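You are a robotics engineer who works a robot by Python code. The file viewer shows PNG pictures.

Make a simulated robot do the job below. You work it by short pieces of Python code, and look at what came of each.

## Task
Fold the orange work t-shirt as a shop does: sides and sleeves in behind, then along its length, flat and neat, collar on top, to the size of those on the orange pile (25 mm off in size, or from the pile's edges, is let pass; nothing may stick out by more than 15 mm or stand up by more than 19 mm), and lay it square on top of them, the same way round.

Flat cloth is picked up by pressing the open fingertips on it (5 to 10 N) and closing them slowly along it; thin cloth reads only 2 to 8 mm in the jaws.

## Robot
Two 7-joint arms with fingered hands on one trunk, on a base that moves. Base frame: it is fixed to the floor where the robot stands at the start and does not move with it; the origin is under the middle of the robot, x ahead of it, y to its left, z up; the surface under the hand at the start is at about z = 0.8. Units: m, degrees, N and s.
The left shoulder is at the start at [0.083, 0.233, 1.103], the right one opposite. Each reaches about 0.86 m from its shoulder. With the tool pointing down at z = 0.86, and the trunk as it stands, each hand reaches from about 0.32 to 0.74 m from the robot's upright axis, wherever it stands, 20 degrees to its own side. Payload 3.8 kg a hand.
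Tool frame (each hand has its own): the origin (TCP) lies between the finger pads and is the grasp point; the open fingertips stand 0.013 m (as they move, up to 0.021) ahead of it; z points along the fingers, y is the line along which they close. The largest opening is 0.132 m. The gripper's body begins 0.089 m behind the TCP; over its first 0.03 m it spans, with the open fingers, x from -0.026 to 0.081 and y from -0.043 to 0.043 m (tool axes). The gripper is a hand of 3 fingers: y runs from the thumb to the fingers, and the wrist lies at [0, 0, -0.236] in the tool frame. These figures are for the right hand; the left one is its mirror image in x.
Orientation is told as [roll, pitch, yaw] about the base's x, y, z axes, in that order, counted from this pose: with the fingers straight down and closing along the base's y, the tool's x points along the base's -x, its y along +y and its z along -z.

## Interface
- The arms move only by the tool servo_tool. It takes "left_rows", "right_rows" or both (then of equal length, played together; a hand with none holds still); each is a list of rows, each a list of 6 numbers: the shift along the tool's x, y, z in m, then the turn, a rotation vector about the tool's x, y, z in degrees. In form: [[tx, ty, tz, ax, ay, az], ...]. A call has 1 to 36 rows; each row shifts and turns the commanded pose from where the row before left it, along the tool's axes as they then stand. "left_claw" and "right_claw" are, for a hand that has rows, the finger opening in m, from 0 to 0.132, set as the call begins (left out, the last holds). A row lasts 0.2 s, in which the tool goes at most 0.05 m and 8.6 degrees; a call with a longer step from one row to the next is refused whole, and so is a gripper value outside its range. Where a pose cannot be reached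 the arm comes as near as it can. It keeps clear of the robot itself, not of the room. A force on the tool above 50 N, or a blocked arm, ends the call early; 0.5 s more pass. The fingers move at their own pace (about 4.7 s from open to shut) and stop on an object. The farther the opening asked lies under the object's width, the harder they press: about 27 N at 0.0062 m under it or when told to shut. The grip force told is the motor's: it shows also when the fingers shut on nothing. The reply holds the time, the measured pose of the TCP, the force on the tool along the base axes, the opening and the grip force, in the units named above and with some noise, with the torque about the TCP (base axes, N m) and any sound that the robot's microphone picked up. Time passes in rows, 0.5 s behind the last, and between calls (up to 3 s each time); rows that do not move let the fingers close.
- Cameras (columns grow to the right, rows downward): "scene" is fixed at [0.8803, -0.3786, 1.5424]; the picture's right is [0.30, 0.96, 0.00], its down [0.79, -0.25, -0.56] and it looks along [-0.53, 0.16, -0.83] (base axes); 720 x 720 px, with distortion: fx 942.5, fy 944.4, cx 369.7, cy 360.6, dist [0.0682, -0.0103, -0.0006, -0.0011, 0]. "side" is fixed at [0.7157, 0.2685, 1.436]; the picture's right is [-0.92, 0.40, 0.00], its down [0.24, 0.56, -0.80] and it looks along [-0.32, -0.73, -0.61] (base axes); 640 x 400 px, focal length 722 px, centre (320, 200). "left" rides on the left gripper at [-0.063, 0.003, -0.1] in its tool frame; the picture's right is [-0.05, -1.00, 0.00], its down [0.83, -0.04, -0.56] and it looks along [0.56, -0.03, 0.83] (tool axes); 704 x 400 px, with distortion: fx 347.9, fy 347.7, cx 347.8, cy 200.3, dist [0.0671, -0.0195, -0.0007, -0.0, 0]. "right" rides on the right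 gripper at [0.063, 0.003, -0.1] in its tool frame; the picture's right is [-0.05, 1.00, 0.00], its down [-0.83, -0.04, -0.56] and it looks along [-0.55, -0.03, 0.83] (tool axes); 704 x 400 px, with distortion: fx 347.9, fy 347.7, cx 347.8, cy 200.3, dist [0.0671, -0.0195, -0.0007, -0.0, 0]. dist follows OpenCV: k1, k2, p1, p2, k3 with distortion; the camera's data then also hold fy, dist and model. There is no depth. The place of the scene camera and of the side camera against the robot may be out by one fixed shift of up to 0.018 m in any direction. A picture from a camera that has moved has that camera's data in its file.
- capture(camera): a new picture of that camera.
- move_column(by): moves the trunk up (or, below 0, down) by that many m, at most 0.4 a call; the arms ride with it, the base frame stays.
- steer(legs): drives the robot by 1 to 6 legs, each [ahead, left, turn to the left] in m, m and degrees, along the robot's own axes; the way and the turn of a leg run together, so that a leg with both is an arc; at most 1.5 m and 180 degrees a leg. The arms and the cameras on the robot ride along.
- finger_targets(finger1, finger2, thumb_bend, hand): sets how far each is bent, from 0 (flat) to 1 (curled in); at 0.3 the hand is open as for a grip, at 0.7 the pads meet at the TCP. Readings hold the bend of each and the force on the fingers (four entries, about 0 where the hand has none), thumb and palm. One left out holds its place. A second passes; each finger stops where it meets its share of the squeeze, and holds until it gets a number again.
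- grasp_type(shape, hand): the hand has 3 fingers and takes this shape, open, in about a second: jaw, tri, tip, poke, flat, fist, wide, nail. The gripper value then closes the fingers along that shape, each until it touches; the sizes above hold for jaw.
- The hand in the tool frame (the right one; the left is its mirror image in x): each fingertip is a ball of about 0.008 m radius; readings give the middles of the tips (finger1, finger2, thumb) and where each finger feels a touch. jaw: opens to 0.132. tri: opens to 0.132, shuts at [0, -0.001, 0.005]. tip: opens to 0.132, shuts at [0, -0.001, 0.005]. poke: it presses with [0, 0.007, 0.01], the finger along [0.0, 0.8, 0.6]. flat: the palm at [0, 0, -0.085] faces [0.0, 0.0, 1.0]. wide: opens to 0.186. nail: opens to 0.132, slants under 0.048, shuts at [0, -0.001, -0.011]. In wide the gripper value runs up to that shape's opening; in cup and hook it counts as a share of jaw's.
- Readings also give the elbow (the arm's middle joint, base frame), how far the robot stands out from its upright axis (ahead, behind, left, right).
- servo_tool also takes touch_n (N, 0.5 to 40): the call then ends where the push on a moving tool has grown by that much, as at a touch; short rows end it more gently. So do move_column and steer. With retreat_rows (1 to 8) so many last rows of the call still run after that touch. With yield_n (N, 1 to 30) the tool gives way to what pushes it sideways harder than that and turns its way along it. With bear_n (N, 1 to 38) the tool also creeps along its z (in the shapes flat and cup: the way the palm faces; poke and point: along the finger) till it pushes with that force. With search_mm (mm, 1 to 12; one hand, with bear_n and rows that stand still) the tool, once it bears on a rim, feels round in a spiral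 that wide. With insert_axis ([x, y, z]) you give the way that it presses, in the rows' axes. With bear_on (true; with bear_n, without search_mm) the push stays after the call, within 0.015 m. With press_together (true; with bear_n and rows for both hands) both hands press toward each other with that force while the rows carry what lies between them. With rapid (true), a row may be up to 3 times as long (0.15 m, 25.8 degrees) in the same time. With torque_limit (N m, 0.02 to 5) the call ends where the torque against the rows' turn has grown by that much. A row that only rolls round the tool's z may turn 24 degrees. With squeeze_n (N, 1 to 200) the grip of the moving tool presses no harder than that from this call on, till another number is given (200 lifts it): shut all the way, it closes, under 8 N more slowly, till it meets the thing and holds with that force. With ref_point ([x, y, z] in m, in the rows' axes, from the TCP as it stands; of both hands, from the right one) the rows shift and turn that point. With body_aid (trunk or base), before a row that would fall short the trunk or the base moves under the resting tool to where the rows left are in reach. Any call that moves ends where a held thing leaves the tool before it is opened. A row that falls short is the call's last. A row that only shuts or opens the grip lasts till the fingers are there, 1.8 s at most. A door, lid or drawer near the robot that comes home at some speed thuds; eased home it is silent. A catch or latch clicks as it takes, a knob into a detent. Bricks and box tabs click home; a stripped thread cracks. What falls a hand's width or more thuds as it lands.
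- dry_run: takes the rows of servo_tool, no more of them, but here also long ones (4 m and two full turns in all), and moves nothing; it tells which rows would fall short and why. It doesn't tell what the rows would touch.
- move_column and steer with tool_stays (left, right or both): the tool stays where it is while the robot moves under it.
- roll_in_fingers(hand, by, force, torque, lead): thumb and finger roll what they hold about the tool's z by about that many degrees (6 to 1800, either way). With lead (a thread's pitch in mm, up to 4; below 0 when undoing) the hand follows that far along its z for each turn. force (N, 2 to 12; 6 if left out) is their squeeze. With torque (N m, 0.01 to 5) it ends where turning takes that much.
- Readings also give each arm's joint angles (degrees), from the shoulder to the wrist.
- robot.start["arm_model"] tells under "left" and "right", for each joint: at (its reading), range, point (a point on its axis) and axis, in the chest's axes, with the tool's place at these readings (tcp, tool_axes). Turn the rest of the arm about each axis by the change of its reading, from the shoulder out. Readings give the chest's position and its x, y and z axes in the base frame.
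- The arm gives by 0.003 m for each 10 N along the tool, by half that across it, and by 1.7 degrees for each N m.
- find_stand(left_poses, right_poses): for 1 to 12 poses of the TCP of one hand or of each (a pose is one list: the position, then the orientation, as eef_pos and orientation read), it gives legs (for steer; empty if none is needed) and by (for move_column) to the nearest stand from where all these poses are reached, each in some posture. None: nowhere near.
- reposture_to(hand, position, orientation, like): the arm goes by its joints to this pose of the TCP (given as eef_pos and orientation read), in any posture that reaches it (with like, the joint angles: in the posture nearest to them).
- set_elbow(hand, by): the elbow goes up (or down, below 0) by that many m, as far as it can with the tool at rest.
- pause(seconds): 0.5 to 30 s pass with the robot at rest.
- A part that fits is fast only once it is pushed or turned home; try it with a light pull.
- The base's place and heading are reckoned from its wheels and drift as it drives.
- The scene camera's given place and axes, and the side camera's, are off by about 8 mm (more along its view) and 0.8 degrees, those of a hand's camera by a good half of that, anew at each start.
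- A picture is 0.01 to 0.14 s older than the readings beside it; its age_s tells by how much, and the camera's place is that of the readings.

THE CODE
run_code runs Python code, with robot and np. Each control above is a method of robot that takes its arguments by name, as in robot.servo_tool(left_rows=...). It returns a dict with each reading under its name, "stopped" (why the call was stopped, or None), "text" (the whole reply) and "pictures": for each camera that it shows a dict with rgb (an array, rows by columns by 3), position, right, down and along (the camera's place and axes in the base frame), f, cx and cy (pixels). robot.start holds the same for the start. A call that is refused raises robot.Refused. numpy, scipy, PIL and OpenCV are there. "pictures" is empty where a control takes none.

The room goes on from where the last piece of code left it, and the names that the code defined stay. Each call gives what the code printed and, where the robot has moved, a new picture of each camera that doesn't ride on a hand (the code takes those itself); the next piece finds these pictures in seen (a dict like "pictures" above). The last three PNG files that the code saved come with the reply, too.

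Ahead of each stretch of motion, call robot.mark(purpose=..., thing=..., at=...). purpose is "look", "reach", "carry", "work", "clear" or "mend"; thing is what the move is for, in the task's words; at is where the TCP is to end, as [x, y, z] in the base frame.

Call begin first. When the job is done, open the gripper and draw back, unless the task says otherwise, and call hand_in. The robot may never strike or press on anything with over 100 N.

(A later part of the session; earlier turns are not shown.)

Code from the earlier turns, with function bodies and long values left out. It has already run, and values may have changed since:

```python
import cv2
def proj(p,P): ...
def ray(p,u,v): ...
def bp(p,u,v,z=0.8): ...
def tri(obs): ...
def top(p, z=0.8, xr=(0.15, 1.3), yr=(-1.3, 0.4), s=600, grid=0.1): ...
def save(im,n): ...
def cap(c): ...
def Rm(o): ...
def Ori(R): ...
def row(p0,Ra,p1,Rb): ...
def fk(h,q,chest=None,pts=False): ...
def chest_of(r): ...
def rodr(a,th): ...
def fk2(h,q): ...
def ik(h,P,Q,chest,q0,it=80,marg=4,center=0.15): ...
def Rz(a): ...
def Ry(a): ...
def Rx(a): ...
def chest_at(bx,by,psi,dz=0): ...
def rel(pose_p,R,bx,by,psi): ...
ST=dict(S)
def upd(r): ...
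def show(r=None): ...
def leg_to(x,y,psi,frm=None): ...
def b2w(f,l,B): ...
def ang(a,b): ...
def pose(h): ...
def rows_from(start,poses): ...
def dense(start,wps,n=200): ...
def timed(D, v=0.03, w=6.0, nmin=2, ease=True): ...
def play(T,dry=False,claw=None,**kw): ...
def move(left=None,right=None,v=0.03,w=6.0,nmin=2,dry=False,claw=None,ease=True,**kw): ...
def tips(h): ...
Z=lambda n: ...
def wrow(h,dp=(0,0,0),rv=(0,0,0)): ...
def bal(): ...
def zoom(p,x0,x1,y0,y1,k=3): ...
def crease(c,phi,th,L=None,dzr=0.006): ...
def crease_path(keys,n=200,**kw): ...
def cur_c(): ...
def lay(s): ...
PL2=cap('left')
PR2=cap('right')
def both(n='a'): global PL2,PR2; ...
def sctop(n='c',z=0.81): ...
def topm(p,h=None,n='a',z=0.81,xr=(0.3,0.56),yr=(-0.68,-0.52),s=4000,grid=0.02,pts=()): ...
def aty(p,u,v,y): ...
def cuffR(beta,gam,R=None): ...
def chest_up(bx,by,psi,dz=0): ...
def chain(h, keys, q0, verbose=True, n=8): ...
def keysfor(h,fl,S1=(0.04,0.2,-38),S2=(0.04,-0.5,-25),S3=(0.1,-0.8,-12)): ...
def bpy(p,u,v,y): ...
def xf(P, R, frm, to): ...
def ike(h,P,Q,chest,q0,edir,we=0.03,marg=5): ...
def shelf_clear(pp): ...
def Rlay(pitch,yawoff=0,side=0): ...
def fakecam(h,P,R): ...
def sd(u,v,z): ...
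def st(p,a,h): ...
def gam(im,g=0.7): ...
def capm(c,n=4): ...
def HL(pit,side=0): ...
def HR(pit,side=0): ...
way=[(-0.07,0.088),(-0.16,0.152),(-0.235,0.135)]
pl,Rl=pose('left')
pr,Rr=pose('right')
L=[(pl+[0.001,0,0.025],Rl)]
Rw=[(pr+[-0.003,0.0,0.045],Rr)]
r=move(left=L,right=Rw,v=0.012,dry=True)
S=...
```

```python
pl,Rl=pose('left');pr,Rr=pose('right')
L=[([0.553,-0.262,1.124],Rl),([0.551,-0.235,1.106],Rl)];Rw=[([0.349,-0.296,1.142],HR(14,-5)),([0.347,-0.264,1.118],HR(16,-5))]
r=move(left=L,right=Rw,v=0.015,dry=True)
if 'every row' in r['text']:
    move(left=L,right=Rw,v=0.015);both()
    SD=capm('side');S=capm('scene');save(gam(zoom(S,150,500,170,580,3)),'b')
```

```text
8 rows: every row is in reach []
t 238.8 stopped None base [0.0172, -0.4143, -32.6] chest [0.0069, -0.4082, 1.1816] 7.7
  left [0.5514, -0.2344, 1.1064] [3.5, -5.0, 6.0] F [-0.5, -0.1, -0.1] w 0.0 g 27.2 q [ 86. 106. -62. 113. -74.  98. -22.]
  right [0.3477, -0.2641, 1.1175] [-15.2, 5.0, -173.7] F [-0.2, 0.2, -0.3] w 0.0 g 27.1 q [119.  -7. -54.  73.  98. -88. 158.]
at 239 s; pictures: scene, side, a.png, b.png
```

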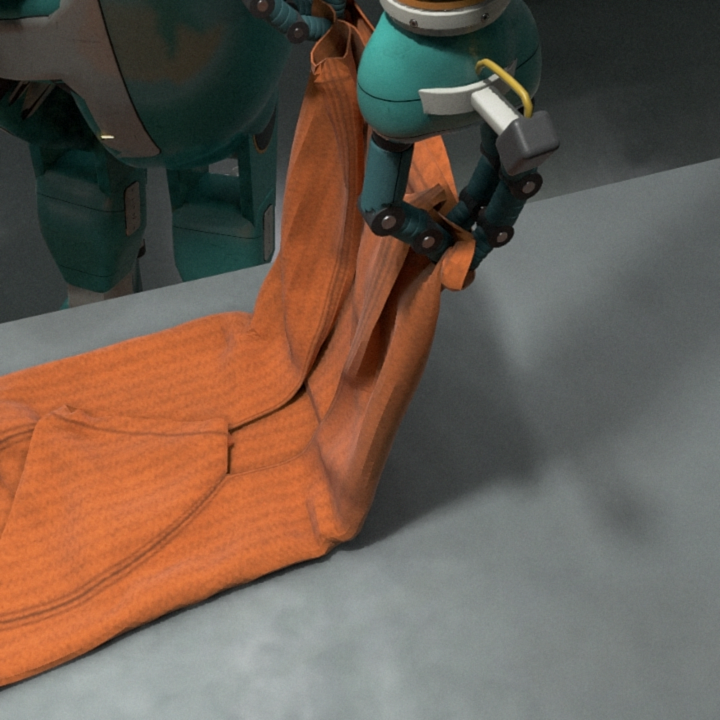

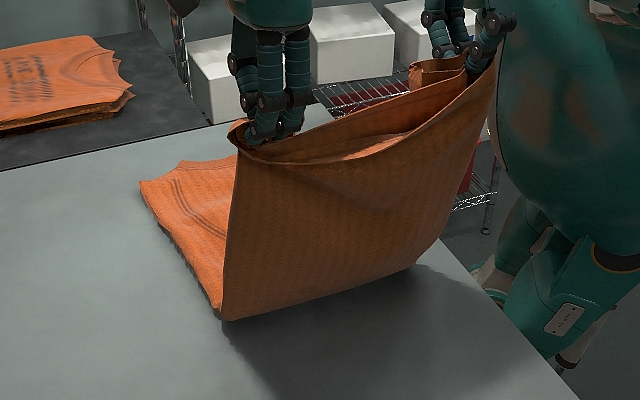

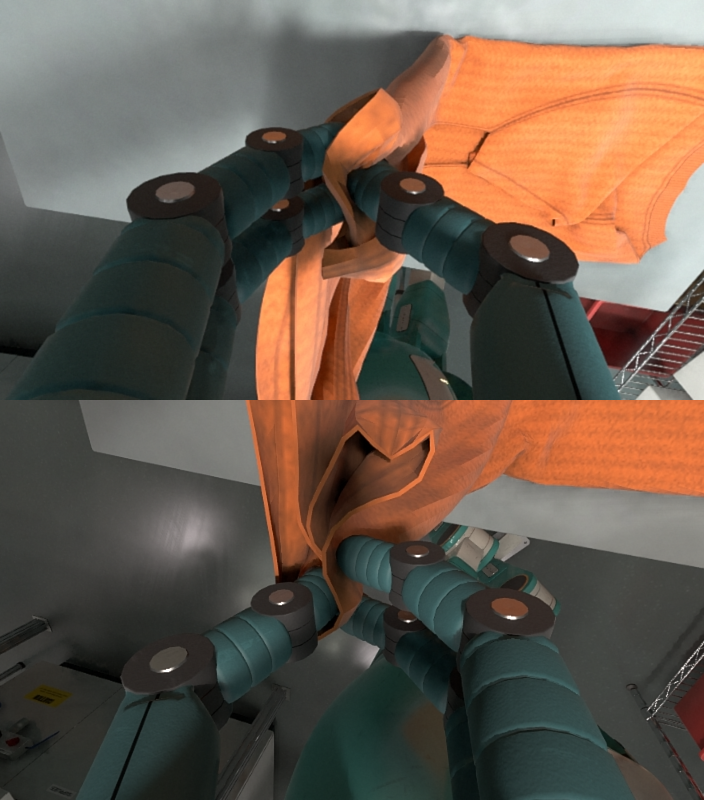

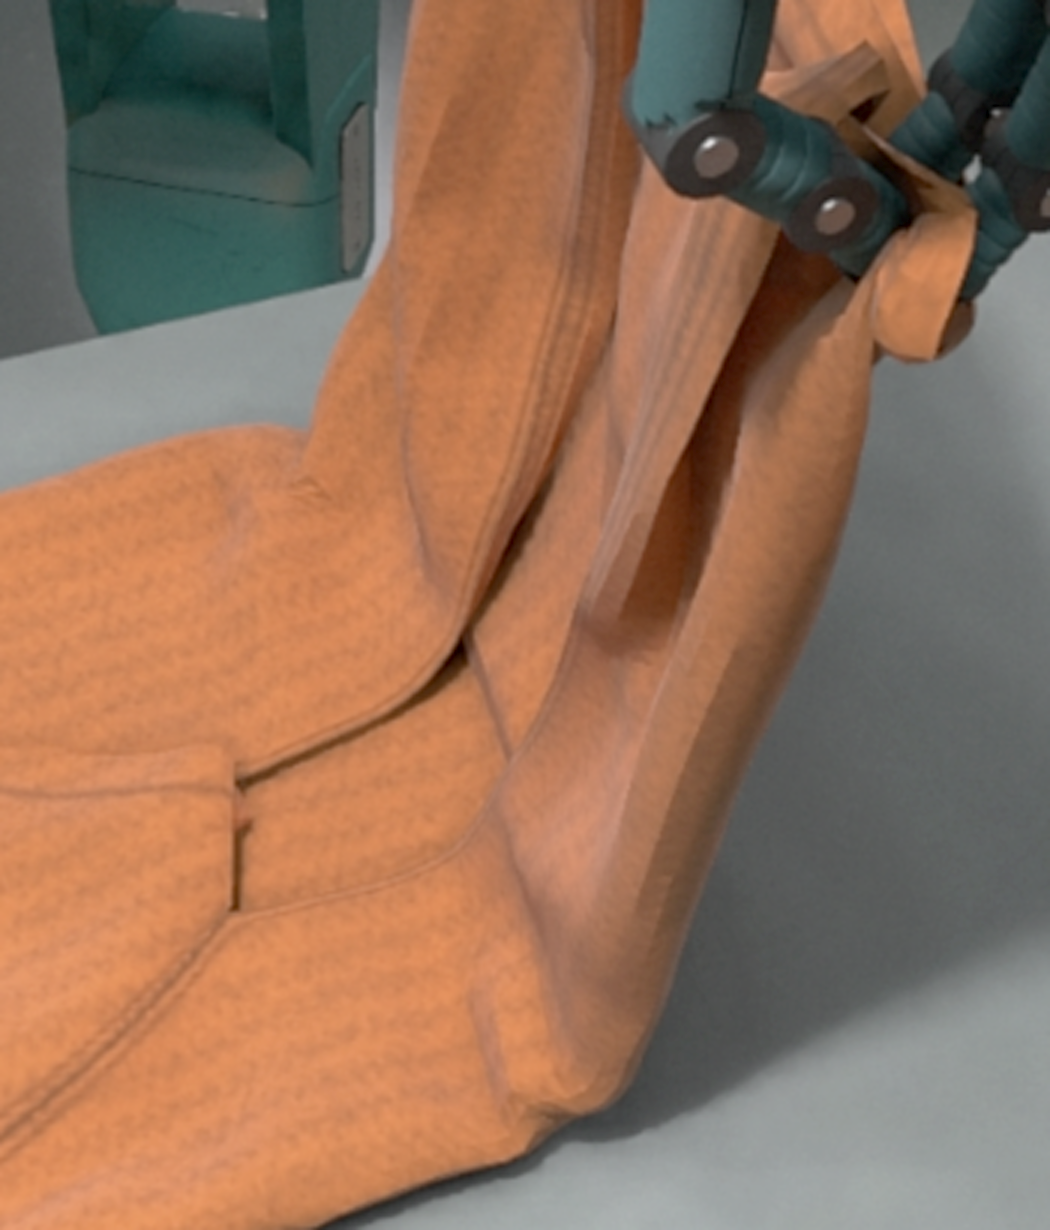

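```python
robot.mark(purpose='work',thing='fold the orange t-shirt along its length',at=[0.583,-0.60,0.84])
L=[([0.553,-0.250,1.107],HL(4,-5))];Rw=[([0.348,-0.281,1.129],HR(15,-5))]
move(left=L,right=Rw,v=0.01)
bx,by,bh=ST['robot x, y, heading']
r=upd(robot.steer(legs=[leg_to(bx+0.006,by-0.065,bh)]));show(r);both()
SD=capm('side');S=capm('scene');save(gam(zoom(S,120,420,200,580,3)),'b')
```

```text
t 240.8 stopped None base [0.0172, -0.4143, -32.6] chest [0.007, -0.4082, 1.1816] 7.7
  left [0.5534, -0.2504, 1.1066] [3.5, -5.0, 6.1] F [-0.1, -0.2, -0.2] w 0.0 g 26.9 q [ 86. 103. -61. 112. -75. 100. -19.]
  right [0.3477, -0.2811, 1.1291] [-14.8, 4.8, -173.8] F [-0.2, 0.3, -0.5] w 0.0 g 27.3 q [119.  -5. -54.  75.  99. -89. 158.]
t 242.8 stopped None base [0.0262, -0.4814, -32.3] chest [0.0138, -0.4733, 1.1815] 7.7
  left [0.5601, -0.3156, 1.1065] [3.5, -5.0, 6.0] F [-0.4, 0.1, -0.5] w 0.0 g 27.6 q [ 86. 103. -61. 112. -75. 100. -19.]
  right [0.3543, -0.3457, 1.1288] [-14.6, 4.8, -174.3] F [-0.1, 0.5, -0.5] w 0.0 g 26.9 q [119.  -5. -54.  75.  99. -89. 159.]
at 244 s; pictures: scene, side, a.png, b.png
```

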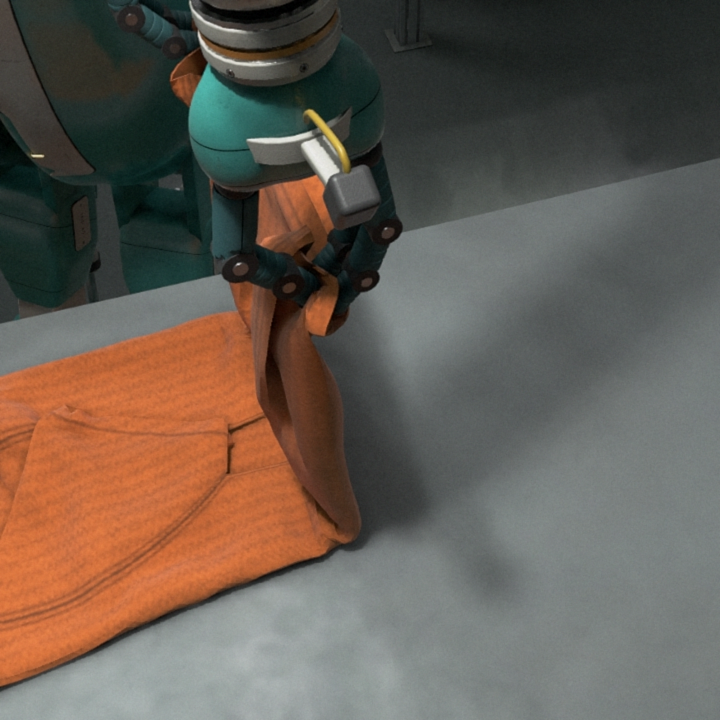

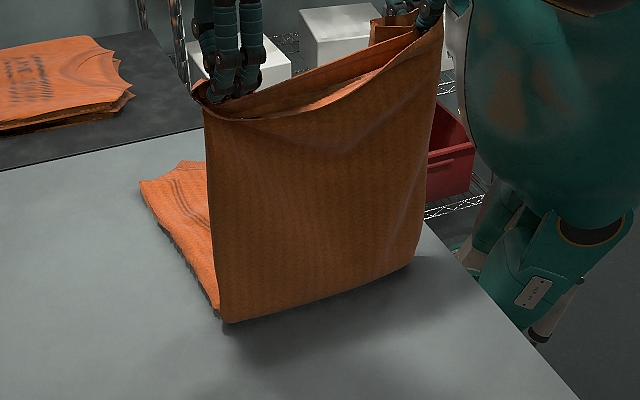

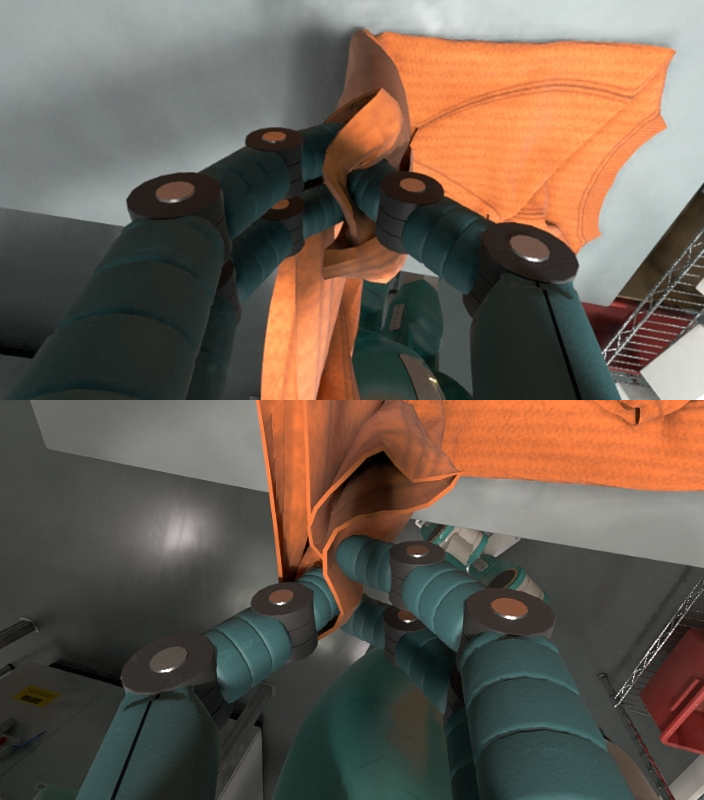

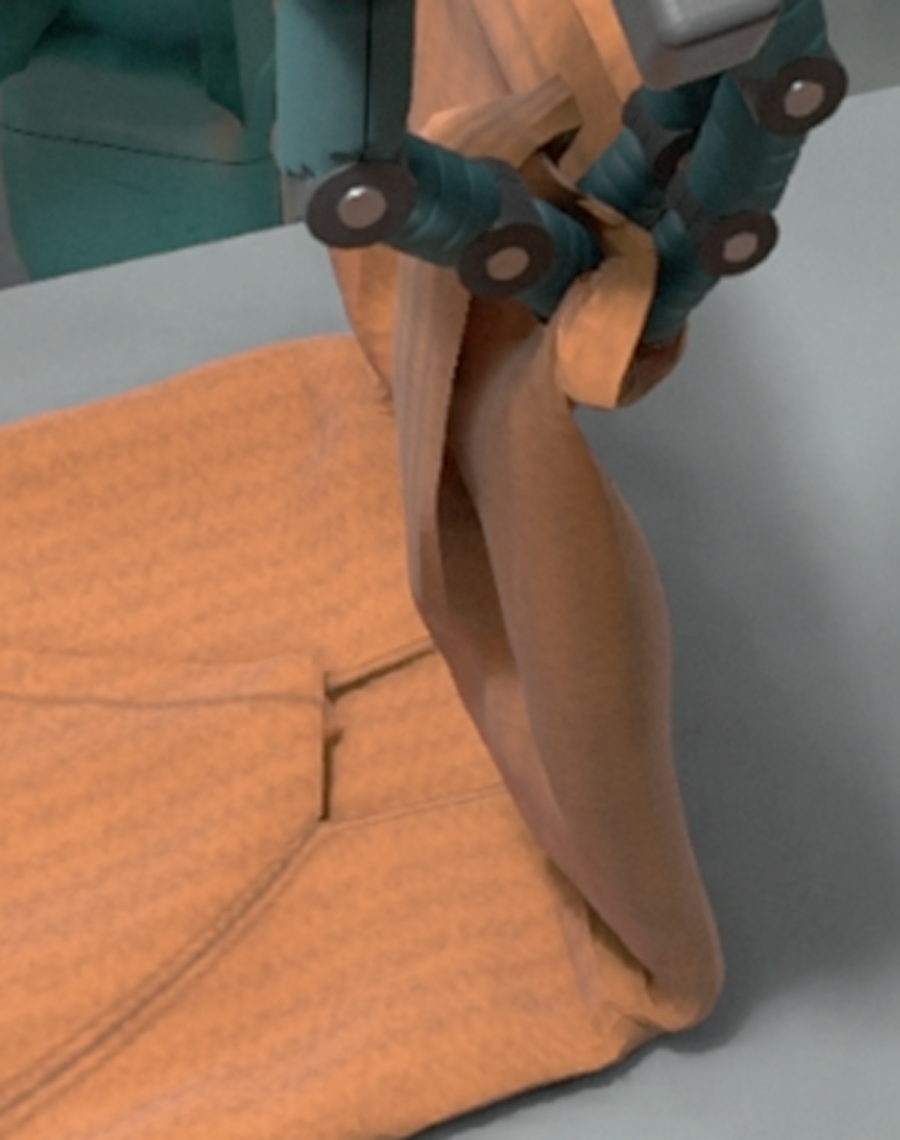

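```python
L=[([0.568,-0.385,1.049],HL(10,-5)),([0.575,-0.455,0.985],HL(16,-5)),([0.583,-0.540,0.900],HL(24,-5))]
Rw=[([0.362,-0.418,1.066],HR(18,-4)),([0.369,-0.490,0.997],HR(20,-2)),([0.378,-0.576,0.907],HR(26,0))]
r=move(left=L,right=Rw,v=0.022,dry=True)
if 'every row' in r['text']:
    move(left=L,right=Rw,v=0.022);both();print(ST['right_elbow'])
    SD=capm('side');S=capm('scene');save(gam(zoom(SD,100,440,60,340,3)),'b')
    save(np.vstack([top(PL2,z=0.808,xr=(0.4,0.66),yr=(-0.74,-0.24),s=2000,grid=0.02),top(PR2,z=0.808,xr=(0.24,0.46),yr=(-0.74,-0.24),s=2000,grid=0.02)]),'c')
```

```text
17 rows: every row is in reach []
t 248.1 stopped None base [0.0262, -0.4816, -32.3] chest [0.0137, -0.4737, 1.1816] 7.7
  left [0.5835, -0.5402, 0.9004] [23.3, -5.3, 6.0] F [-0.2, -0.3, -0.5] w 0.0 g 27.2 q [ 84.  44. -77.  75. -98. 103.  -3.]
  right [0.378, -0.577, 0.9074] [-26.0, 0.0, -173.9] F [-0.7, 0.4, -0.1] w 0.0 g 27.1 q [ 78.  23. -65.  92.  93. -78. 131.]
[0.17, -0.883, 1.101]
at 249 s; pictures: scene, side, a.png, b.png, c.png
```

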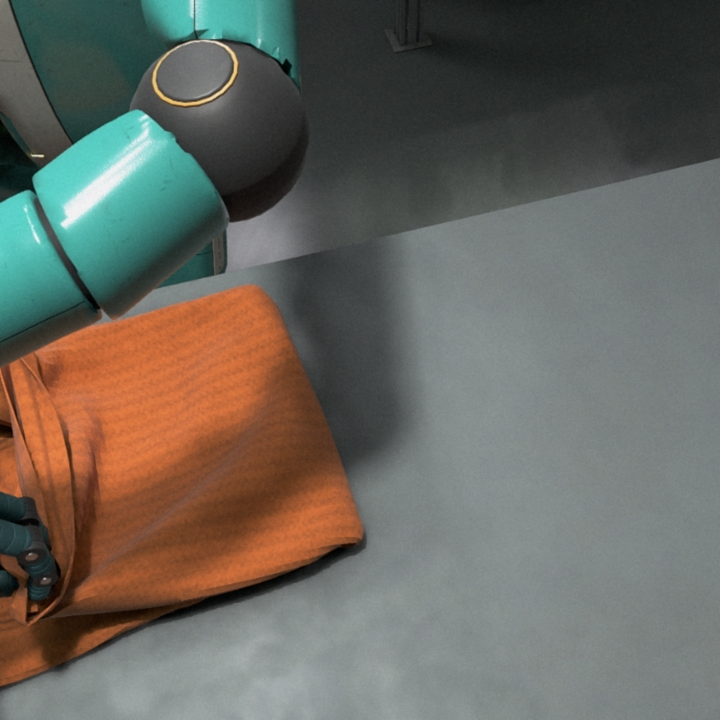

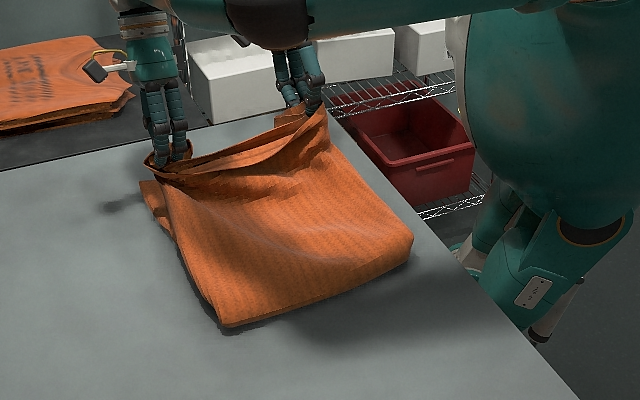

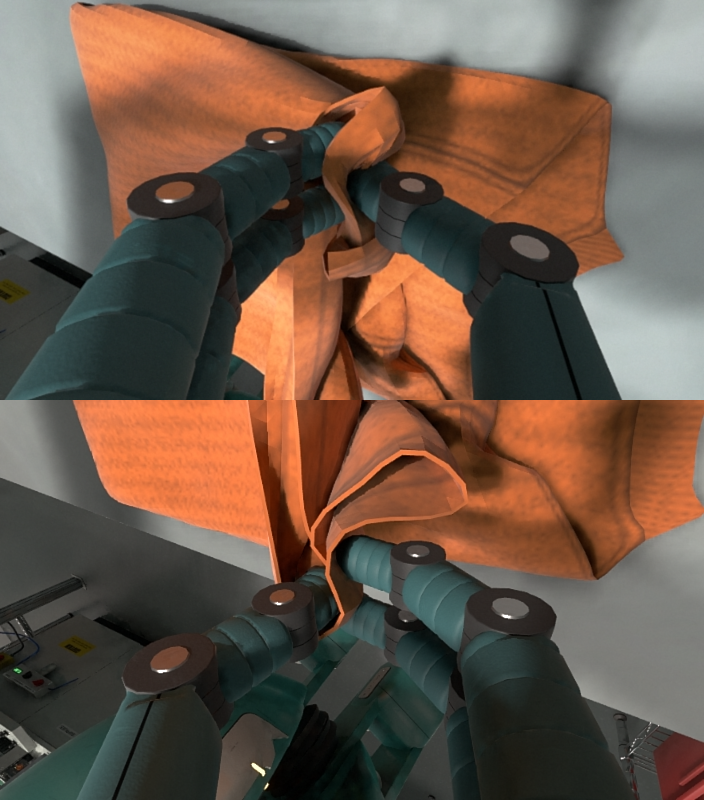

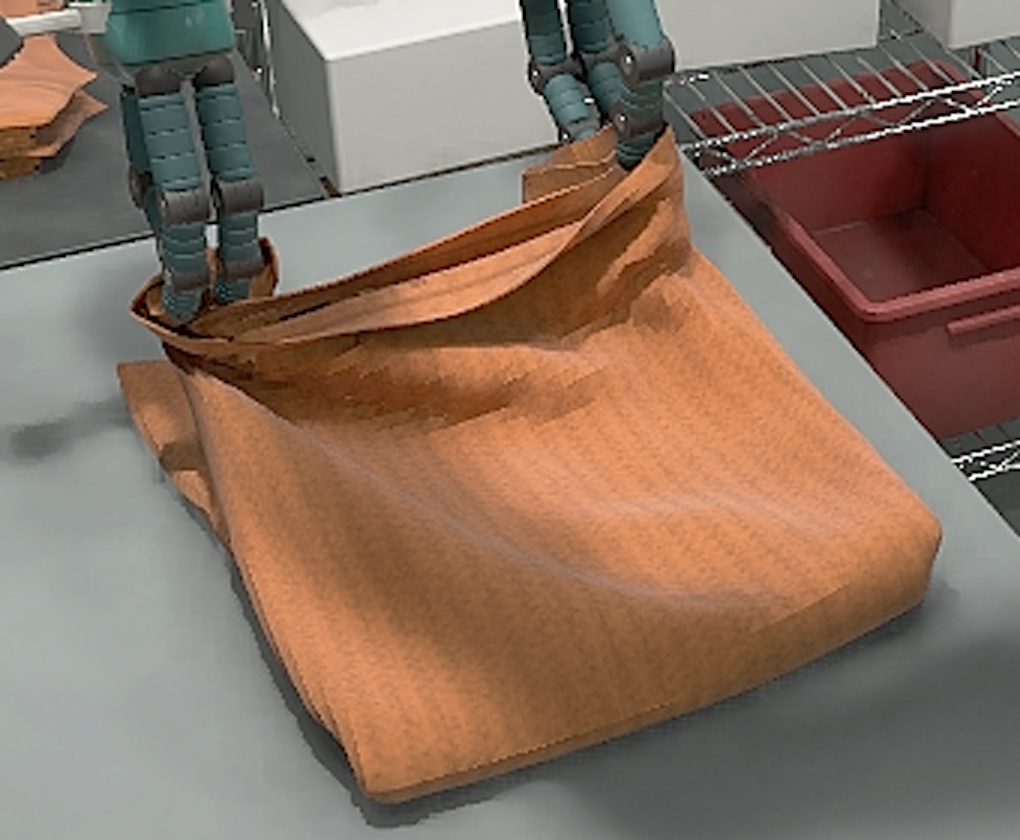

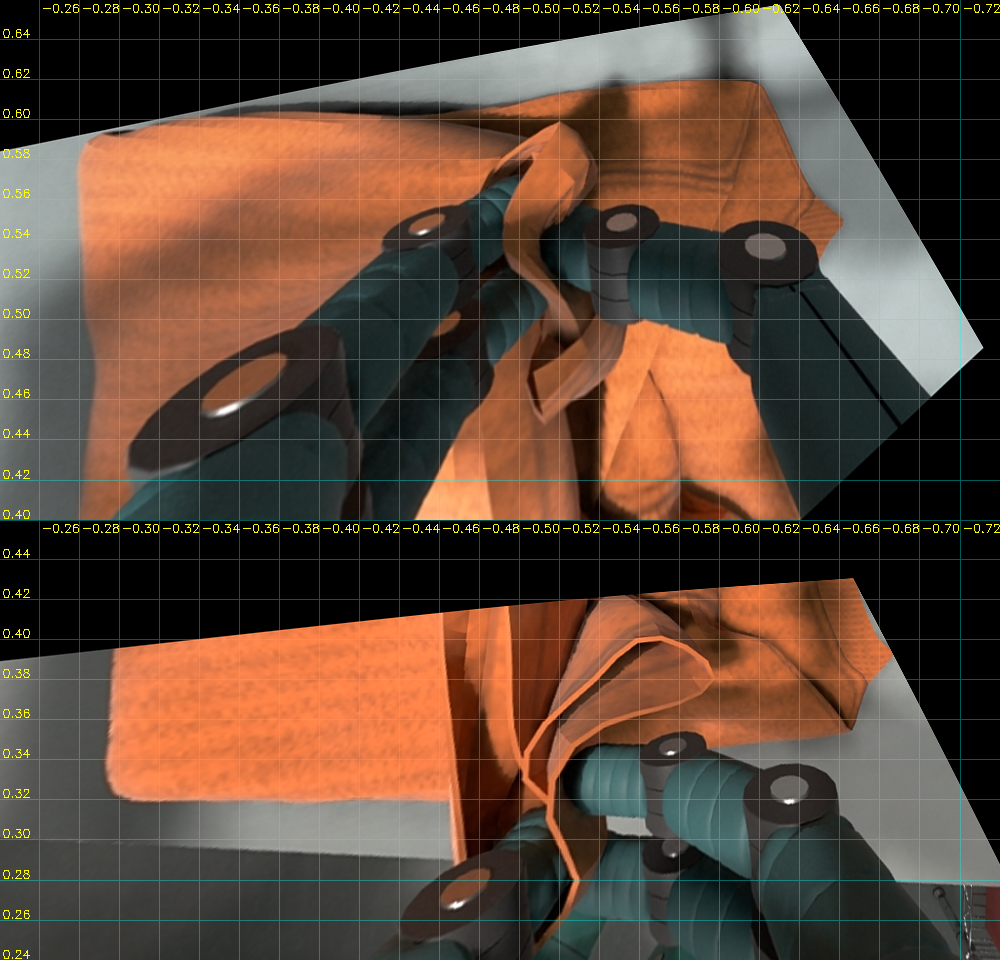

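```python
L=[([0.586,-0.575,0.868],HL(31,-5)),([0.589,-0.596,0.842],HL(36,-5))]
Rw=[([0.379,-0.612,0.874],HR(32,0)),([0.380,-0.634,0.847],HR(38,0))]
r=move(left=L,right=Rw,v=0.014,dry=True)
if 'every row' in r['text']:
    move(left=L,right=Rw,v=0.014);bal();both();print(ST['right_elbow'])
    SD=capm('side');S=capm('scene');save(gam(zoom(SD,100,440,60,340,3)),'b')
    save(np.vstack([top(PL2,z=0.812,xr=(0.4,0.66),yr=(-0.74,-0.24),s=2000,grid=0.02),top(PR2,z=0.816,xr=(0.24,0.46),yr=(-0.74,-0.24),s=2000,grid=0.02)]),'c')
```

```text
8 rows: every row is in reach []
t 250.7 stopped None base [0.0262, -0.4816, -32.3] chest [0.0137, -0.4736, 1.1816] 7.7
  left [0.5884, -0.596, 0.8422] [35.7, -4.6, 6.0] F [-0.5, 0.8, 0.1] w 0.0 g 27.2 q [  86.   10.  -86.   18. -103.  104.  -26.]
  right [0.3805, -0.6334, 0.8463] [-37.8, 0.2, -174.1] F [-0.7, 0.9, -0.5] w 0.0 g 27.0 q [ 66.  28. -62.  82.  99. -75. 109.]
left F [-0.5  0.8  0.1] T [-0.07 -0.05 -0.04] cop [ 0.1  -0.14] ff [0.0, 0.0, 0.0, 0.0, 0.0, 0.0]
right F [-0.7  0.9 -0.5] T [-0.06 -0.09 -0.06] cop [ 0.18 -0.12] ff [0.0, 0.1, 0.0, 0.0, 0.0, 0.0]
[0.1238, -0.9049, 1.048]
at 251 s; pictures: scene, side, a.png, b.png, c.png
```

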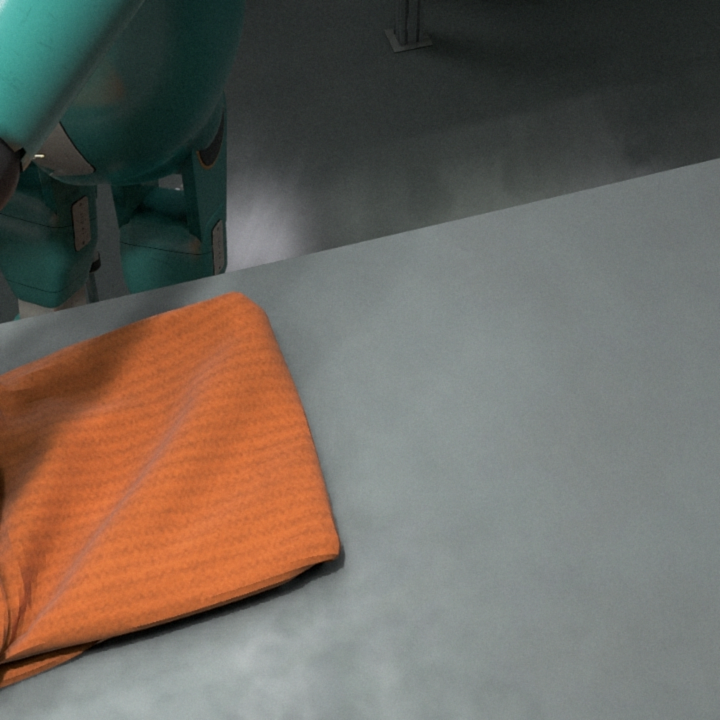

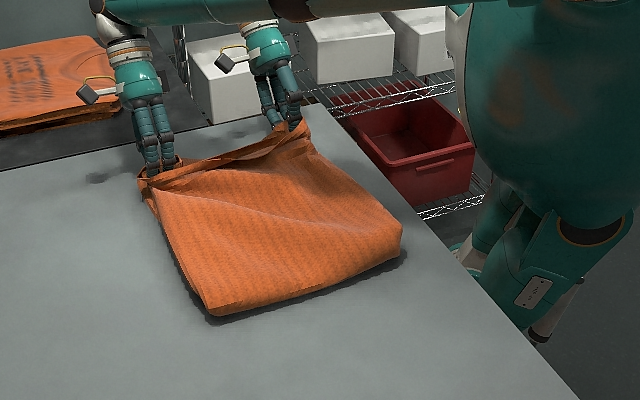

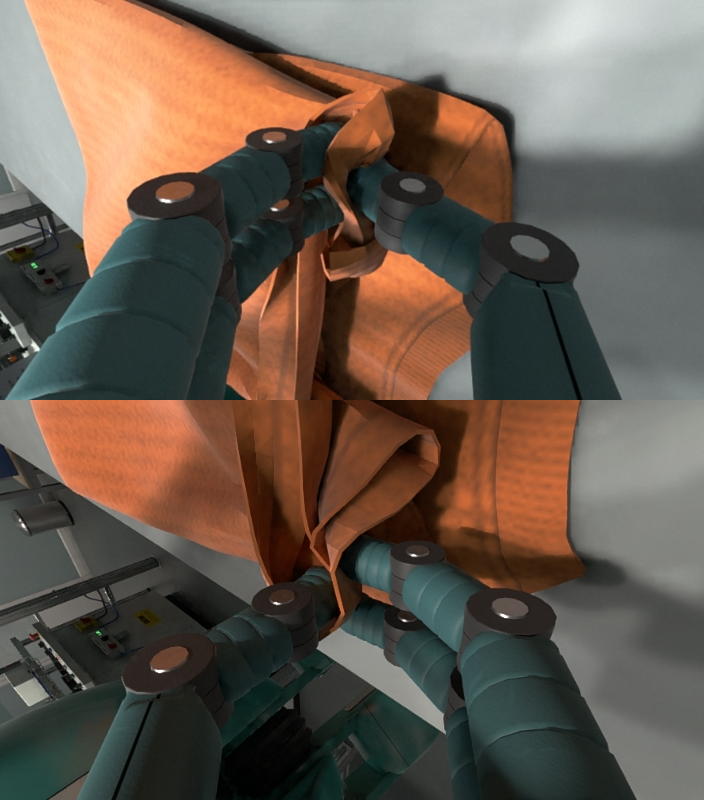

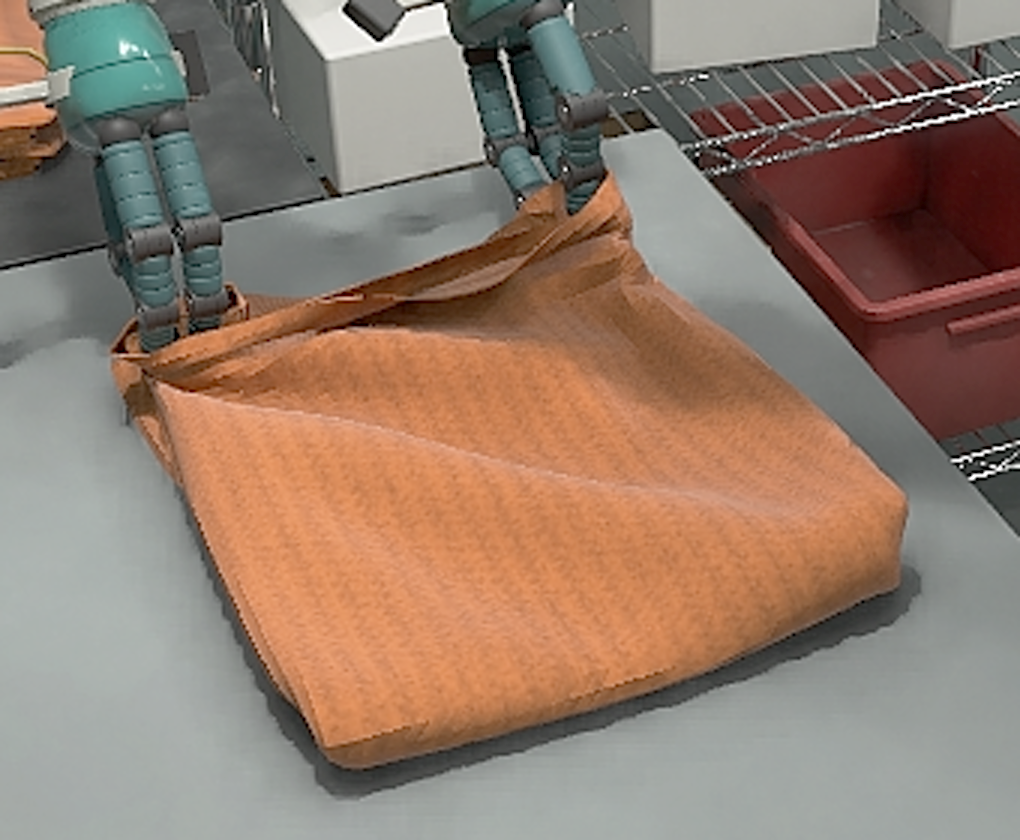

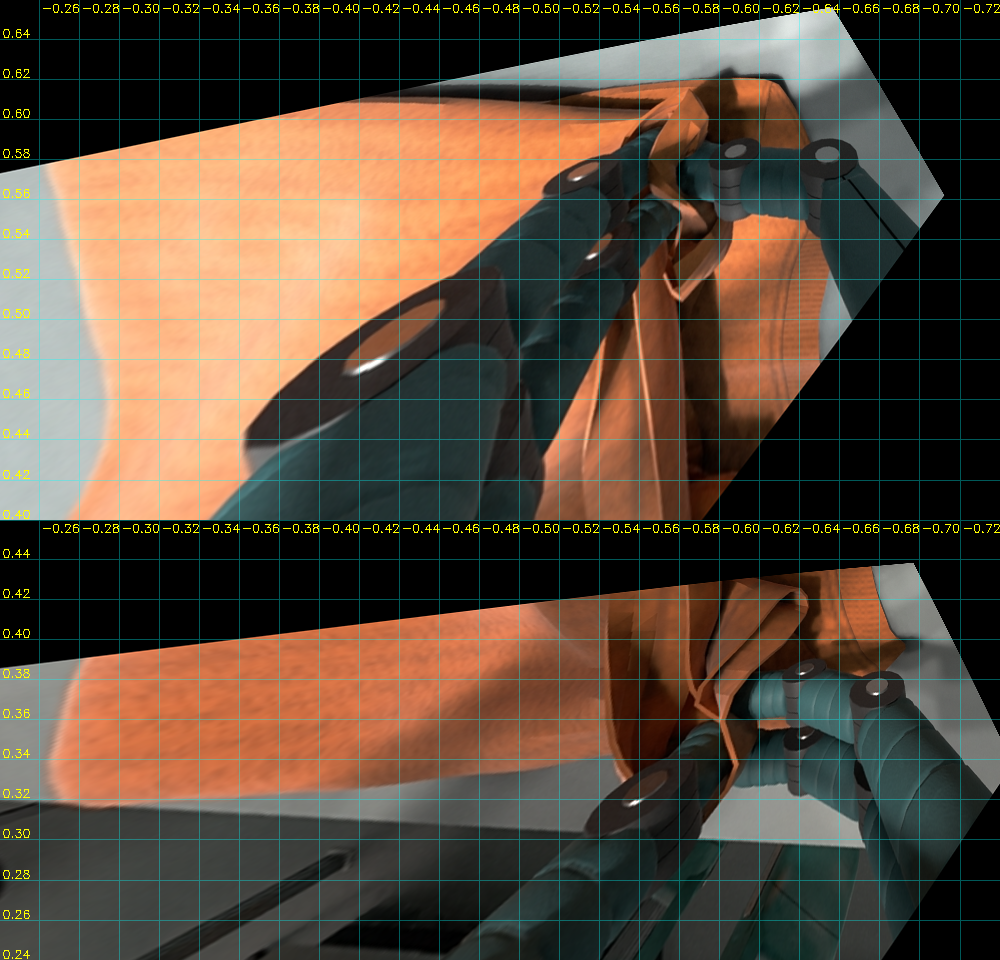

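```python
robot.mark(purpose='clear',thing='hem of the orange t-shirt',at=[0.60,-0.62,0.85])
lr=[wrow('left',(0.001,-0.001,0.0008))]*4+Z(1);rr=[wrow('right',(-0.001,-0.001,0.0008))]*4+Z(1)
r=robot.dry_run(left_rows=lr,right_rows=rr);print(r['text'][:100])
r=upd(robot.servo_tool(left_rows=lr,right_rows=rr,left_claw=0.022,right_claw=0.022));show(r);bal();both()
SD=capm('side');save(gam(zoom(SD,100,440,60,340,3)),'b')
```

```text
left hand would fall short: row 4 (row 4: the arm is stretched; short by 0.003 m and 0.0 degrees; th
t 252.4 stopped None base [0.0262, -0.4816, -32.3] chest [0.0137, -0.4738, 1.1816] 7.7
  left [0.5902, -0.5975, 0.8453] [35.6, -4.7, 6.0] F [0.0, 0.2, 0.0] w 0.0201 g 3.6 q [  87.    8.  -86.   12. -103.  103.  -29.]
  right [0.3759, -0.6378, 0.8493] [-37.8, 0.2, -174.1] F [-0.7, 1.0, -0.6] w 0.0241 g 0.1 q [ 66.  29. -61.  83.  99. -75. 110.]
left F [0.  0.2 0. ] T [-0.03  0.    0.  ] cop [-0.   -0.06] ff [0.1, 0.1, 0.0, 0.1, 0.1, 0.0]
right F [-0.7  1.  -0.6] T [-0.07 -0.1  -0.06] cop [ 0.2  -0.14] ff [0.1, 0.0, 0.0, 0.0, 0.0, 0.0]
at 253 s; pictures: scene, side, a.png, b.png
```

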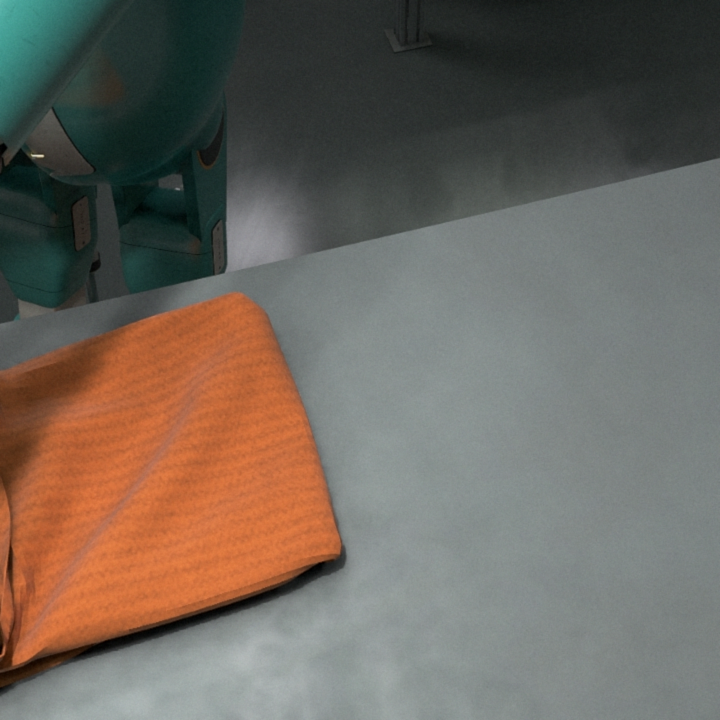

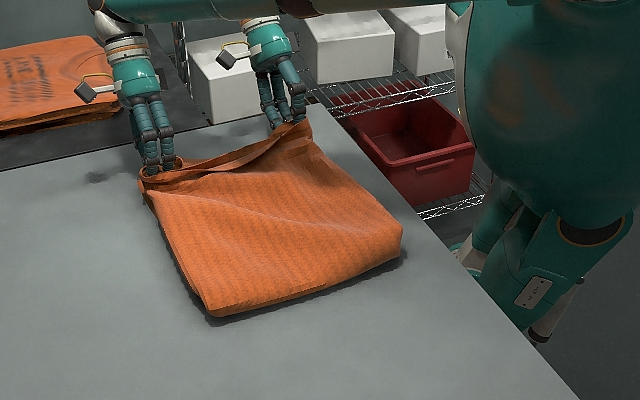

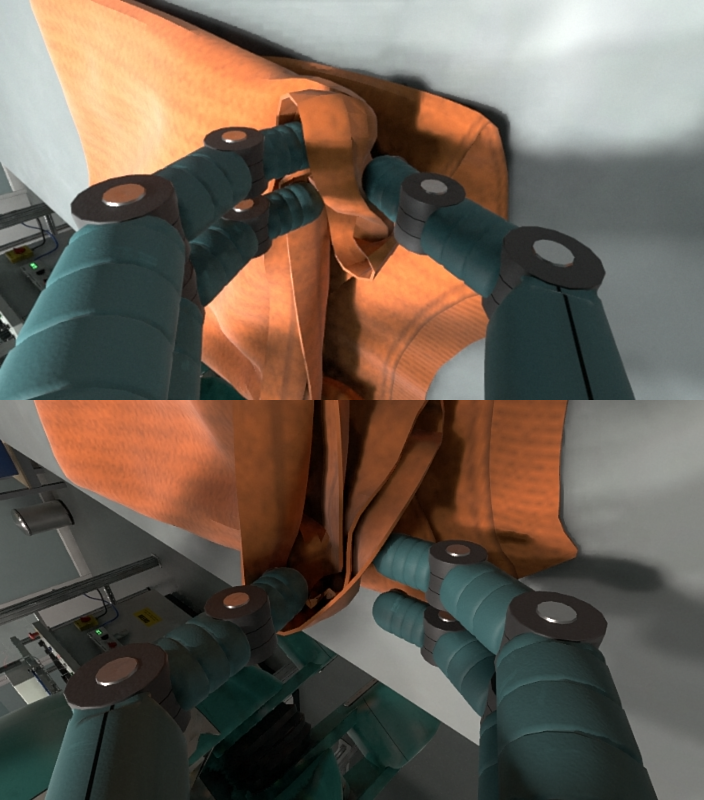

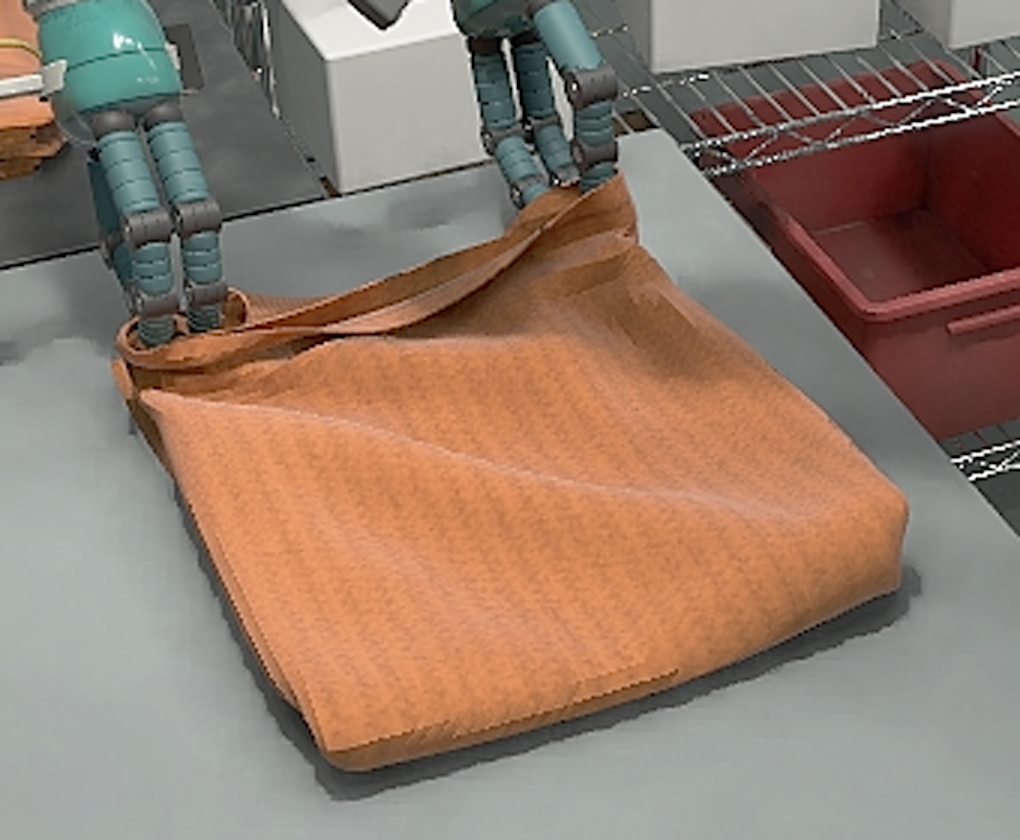

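```python
robot.mark(purpose='work',thing='smooth the hem of the orange t-shirt flat',at=[0.603,-0.63,0.843])
L=[([0.598,-0.612,0.844],HL(27,-6)),([0.603,-0.630,0.843],HL(18,-6))]
Rw=[([0.368,-0.652,0.848],HR(29,0)),([0.363,-0.670,0.846],HR(20,0))]
r=move(left=L,right=Rw,v=0.008,w=4,dry=True)
if 'every row' in r['text']:
    move(left=L,right=Rw,v=0.008,w=4);bal();both()
    SD=capm('side');save(gam(zoom(SD,100,440,60,340,3)),'b')
```

```text
7 rows: every row is in reach []
t 254.5 stopped None base [0.0262, -0.4816, -32.3] chest [0.0138, -0.4737, 1.1815] 7.7
  left [0.6034, -0.6299, 0.8428] [17.3, -5.9, 6.2] F [0.1, 0.5, 0.0] w 0.0218 g 0.0 q [ 85.  27. -81.  48. -99.  92. -12.]
  right [0.3629, -0.6696, 0.8464] [-20.3, -0.2, -174.0] F [-0.5, 0.4, -0.2] w 0.0241 g 0.1 q [ 72.  32. -68.  93.  88. -78. 122.]
left F [0.1 0.5 0. ] T [-0.07  0.02  0.  ] cop [-0.04 -0.14] ff [0.0, 0.0, 0.1, 0.0, 0.0, 0.1]
right F [-0.5  0.4 -0.2] T [-0.06 -0.07 -0.02] cop [ 0.14 -0.12] ff [0.0, 0.1, 0.1, 0.1, 0.0, 0.1]
at 255 s; pictures: scene, side, a.png, b.png
```

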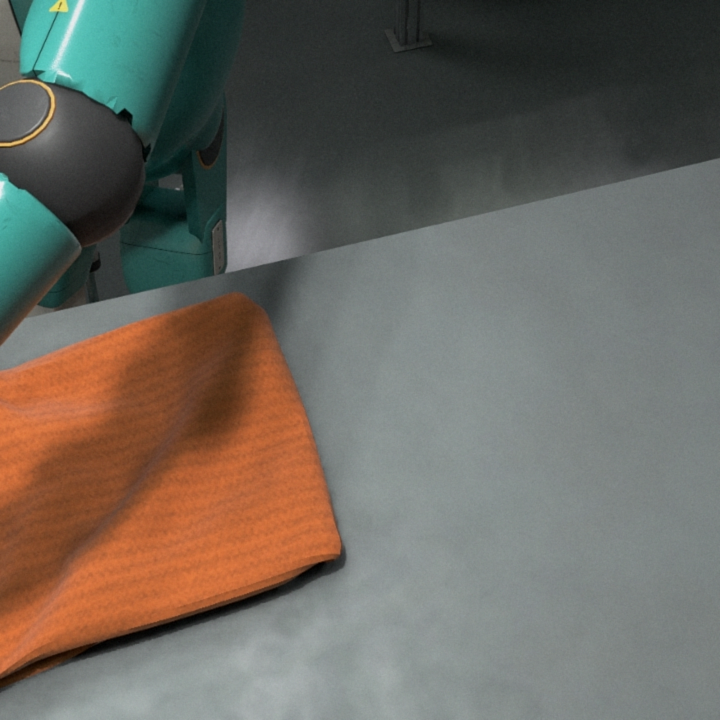

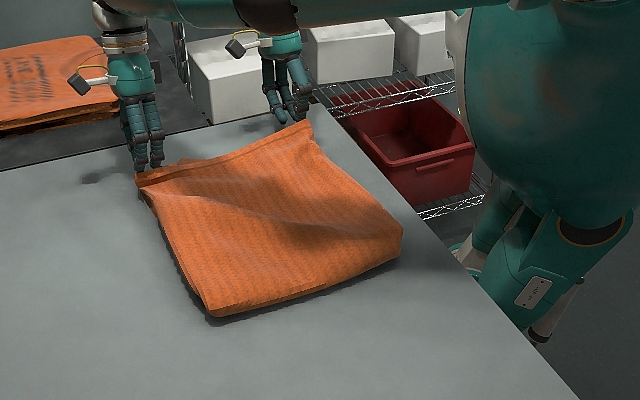

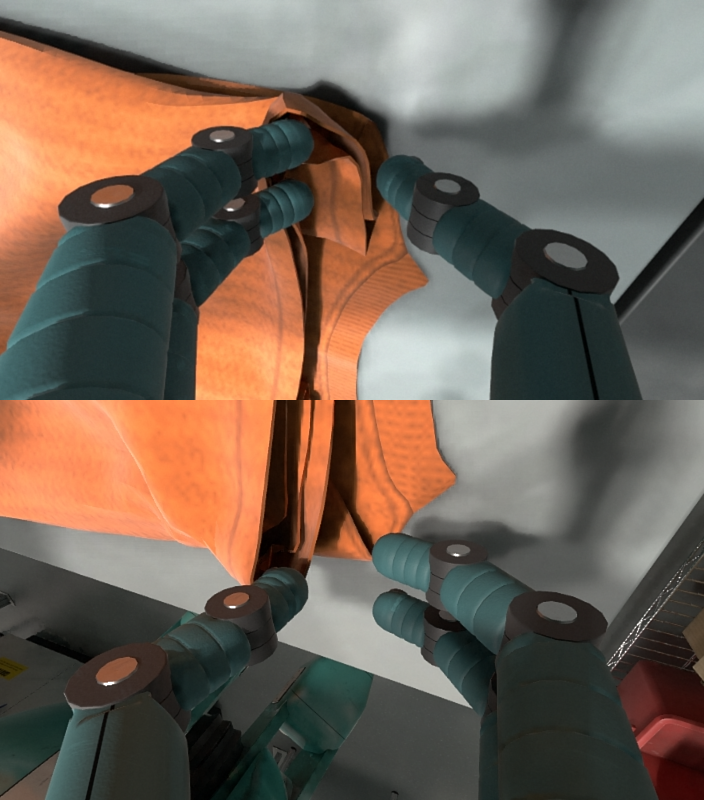

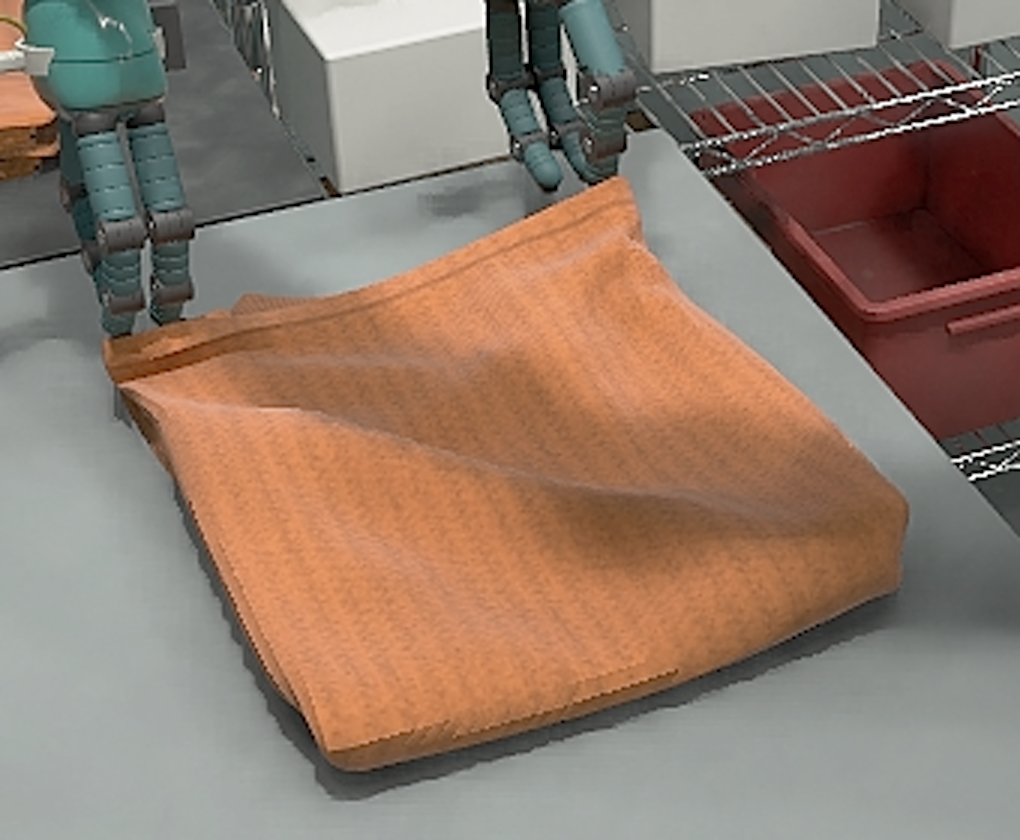

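```python
robot.mark(purpose='clear',thing='hem of the orange t-shirt',at=[0.595,-0.63,0.885])
L=[([0.605,-0.648,0.844],HL(9,-6)),([0.602,-0.655,0.862],HL(3,-4)),([0.592,-0.635,0.888],HL(0,0))]
Rw=[([0.361,-0.686,0.847],HR(12,0)),([0.366,-0.690,0.866],HR(5,0)),([0.380,-0.665,0.892],HR(0,0))]
r=move(left=L,right=Rw,v=0.012,w=5,dry=True)
if 'every row' in r['text']:
    move(left=L,right=Rw,v=0.012,w=5);bal();both()
    SD=capm('side');save(gam(zoom(SD,100,440,60,340,3)),'b')
    save(np.vstack([top(PL2,z=0.815,xr=(0.36,0.66),yr=(-0.74,-0.4),s=2500,grid=0.02),top(PR2,z=0.82,xr=(0.28,0.46),yr=(-0.74,-0.4),s=2500,grid=0.02)]),'c')
```

```text
9 rows: every row is in reach []
t 256.8 stopped None base [0.0262, -0.4816, -32.3] chest [0.0139, -0.4737, 1.1814] 7.7
  left [0.5917, -0.6352, 0.8876] [0.1, -0.4, 6.1] F [0.2, 0.0, -0.3] w 0.0218 g 0.0 q [ 83.  43. -72.  71. -94.  84.  -7.]
  right [0.3805, -0.6645, 0.8916] [-0.1, 0.0, -174.1] F [-0.1, -0.1, -0.1] w 0.0241 g 0.0 q [ 85.  25. -73.  95.  80. -89. 138.]
left F [ 0.2  0.  -0.3] T [0.   0.04 0.  ] cop [-0.08  0.  ] ff [0.0, 0.0, 0.0, 0.1, 0.0, 0.0]
right F [-0.1 -0.1 -0.1] T [ 0.01 -0.02  0.  ] cop [0.04 0.02] ff [0.1, 0.1, 0.0, 0.0, 0.0, 0.1]
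at 257 s; pictures: scene, side, a.png, b.png, c.png
```

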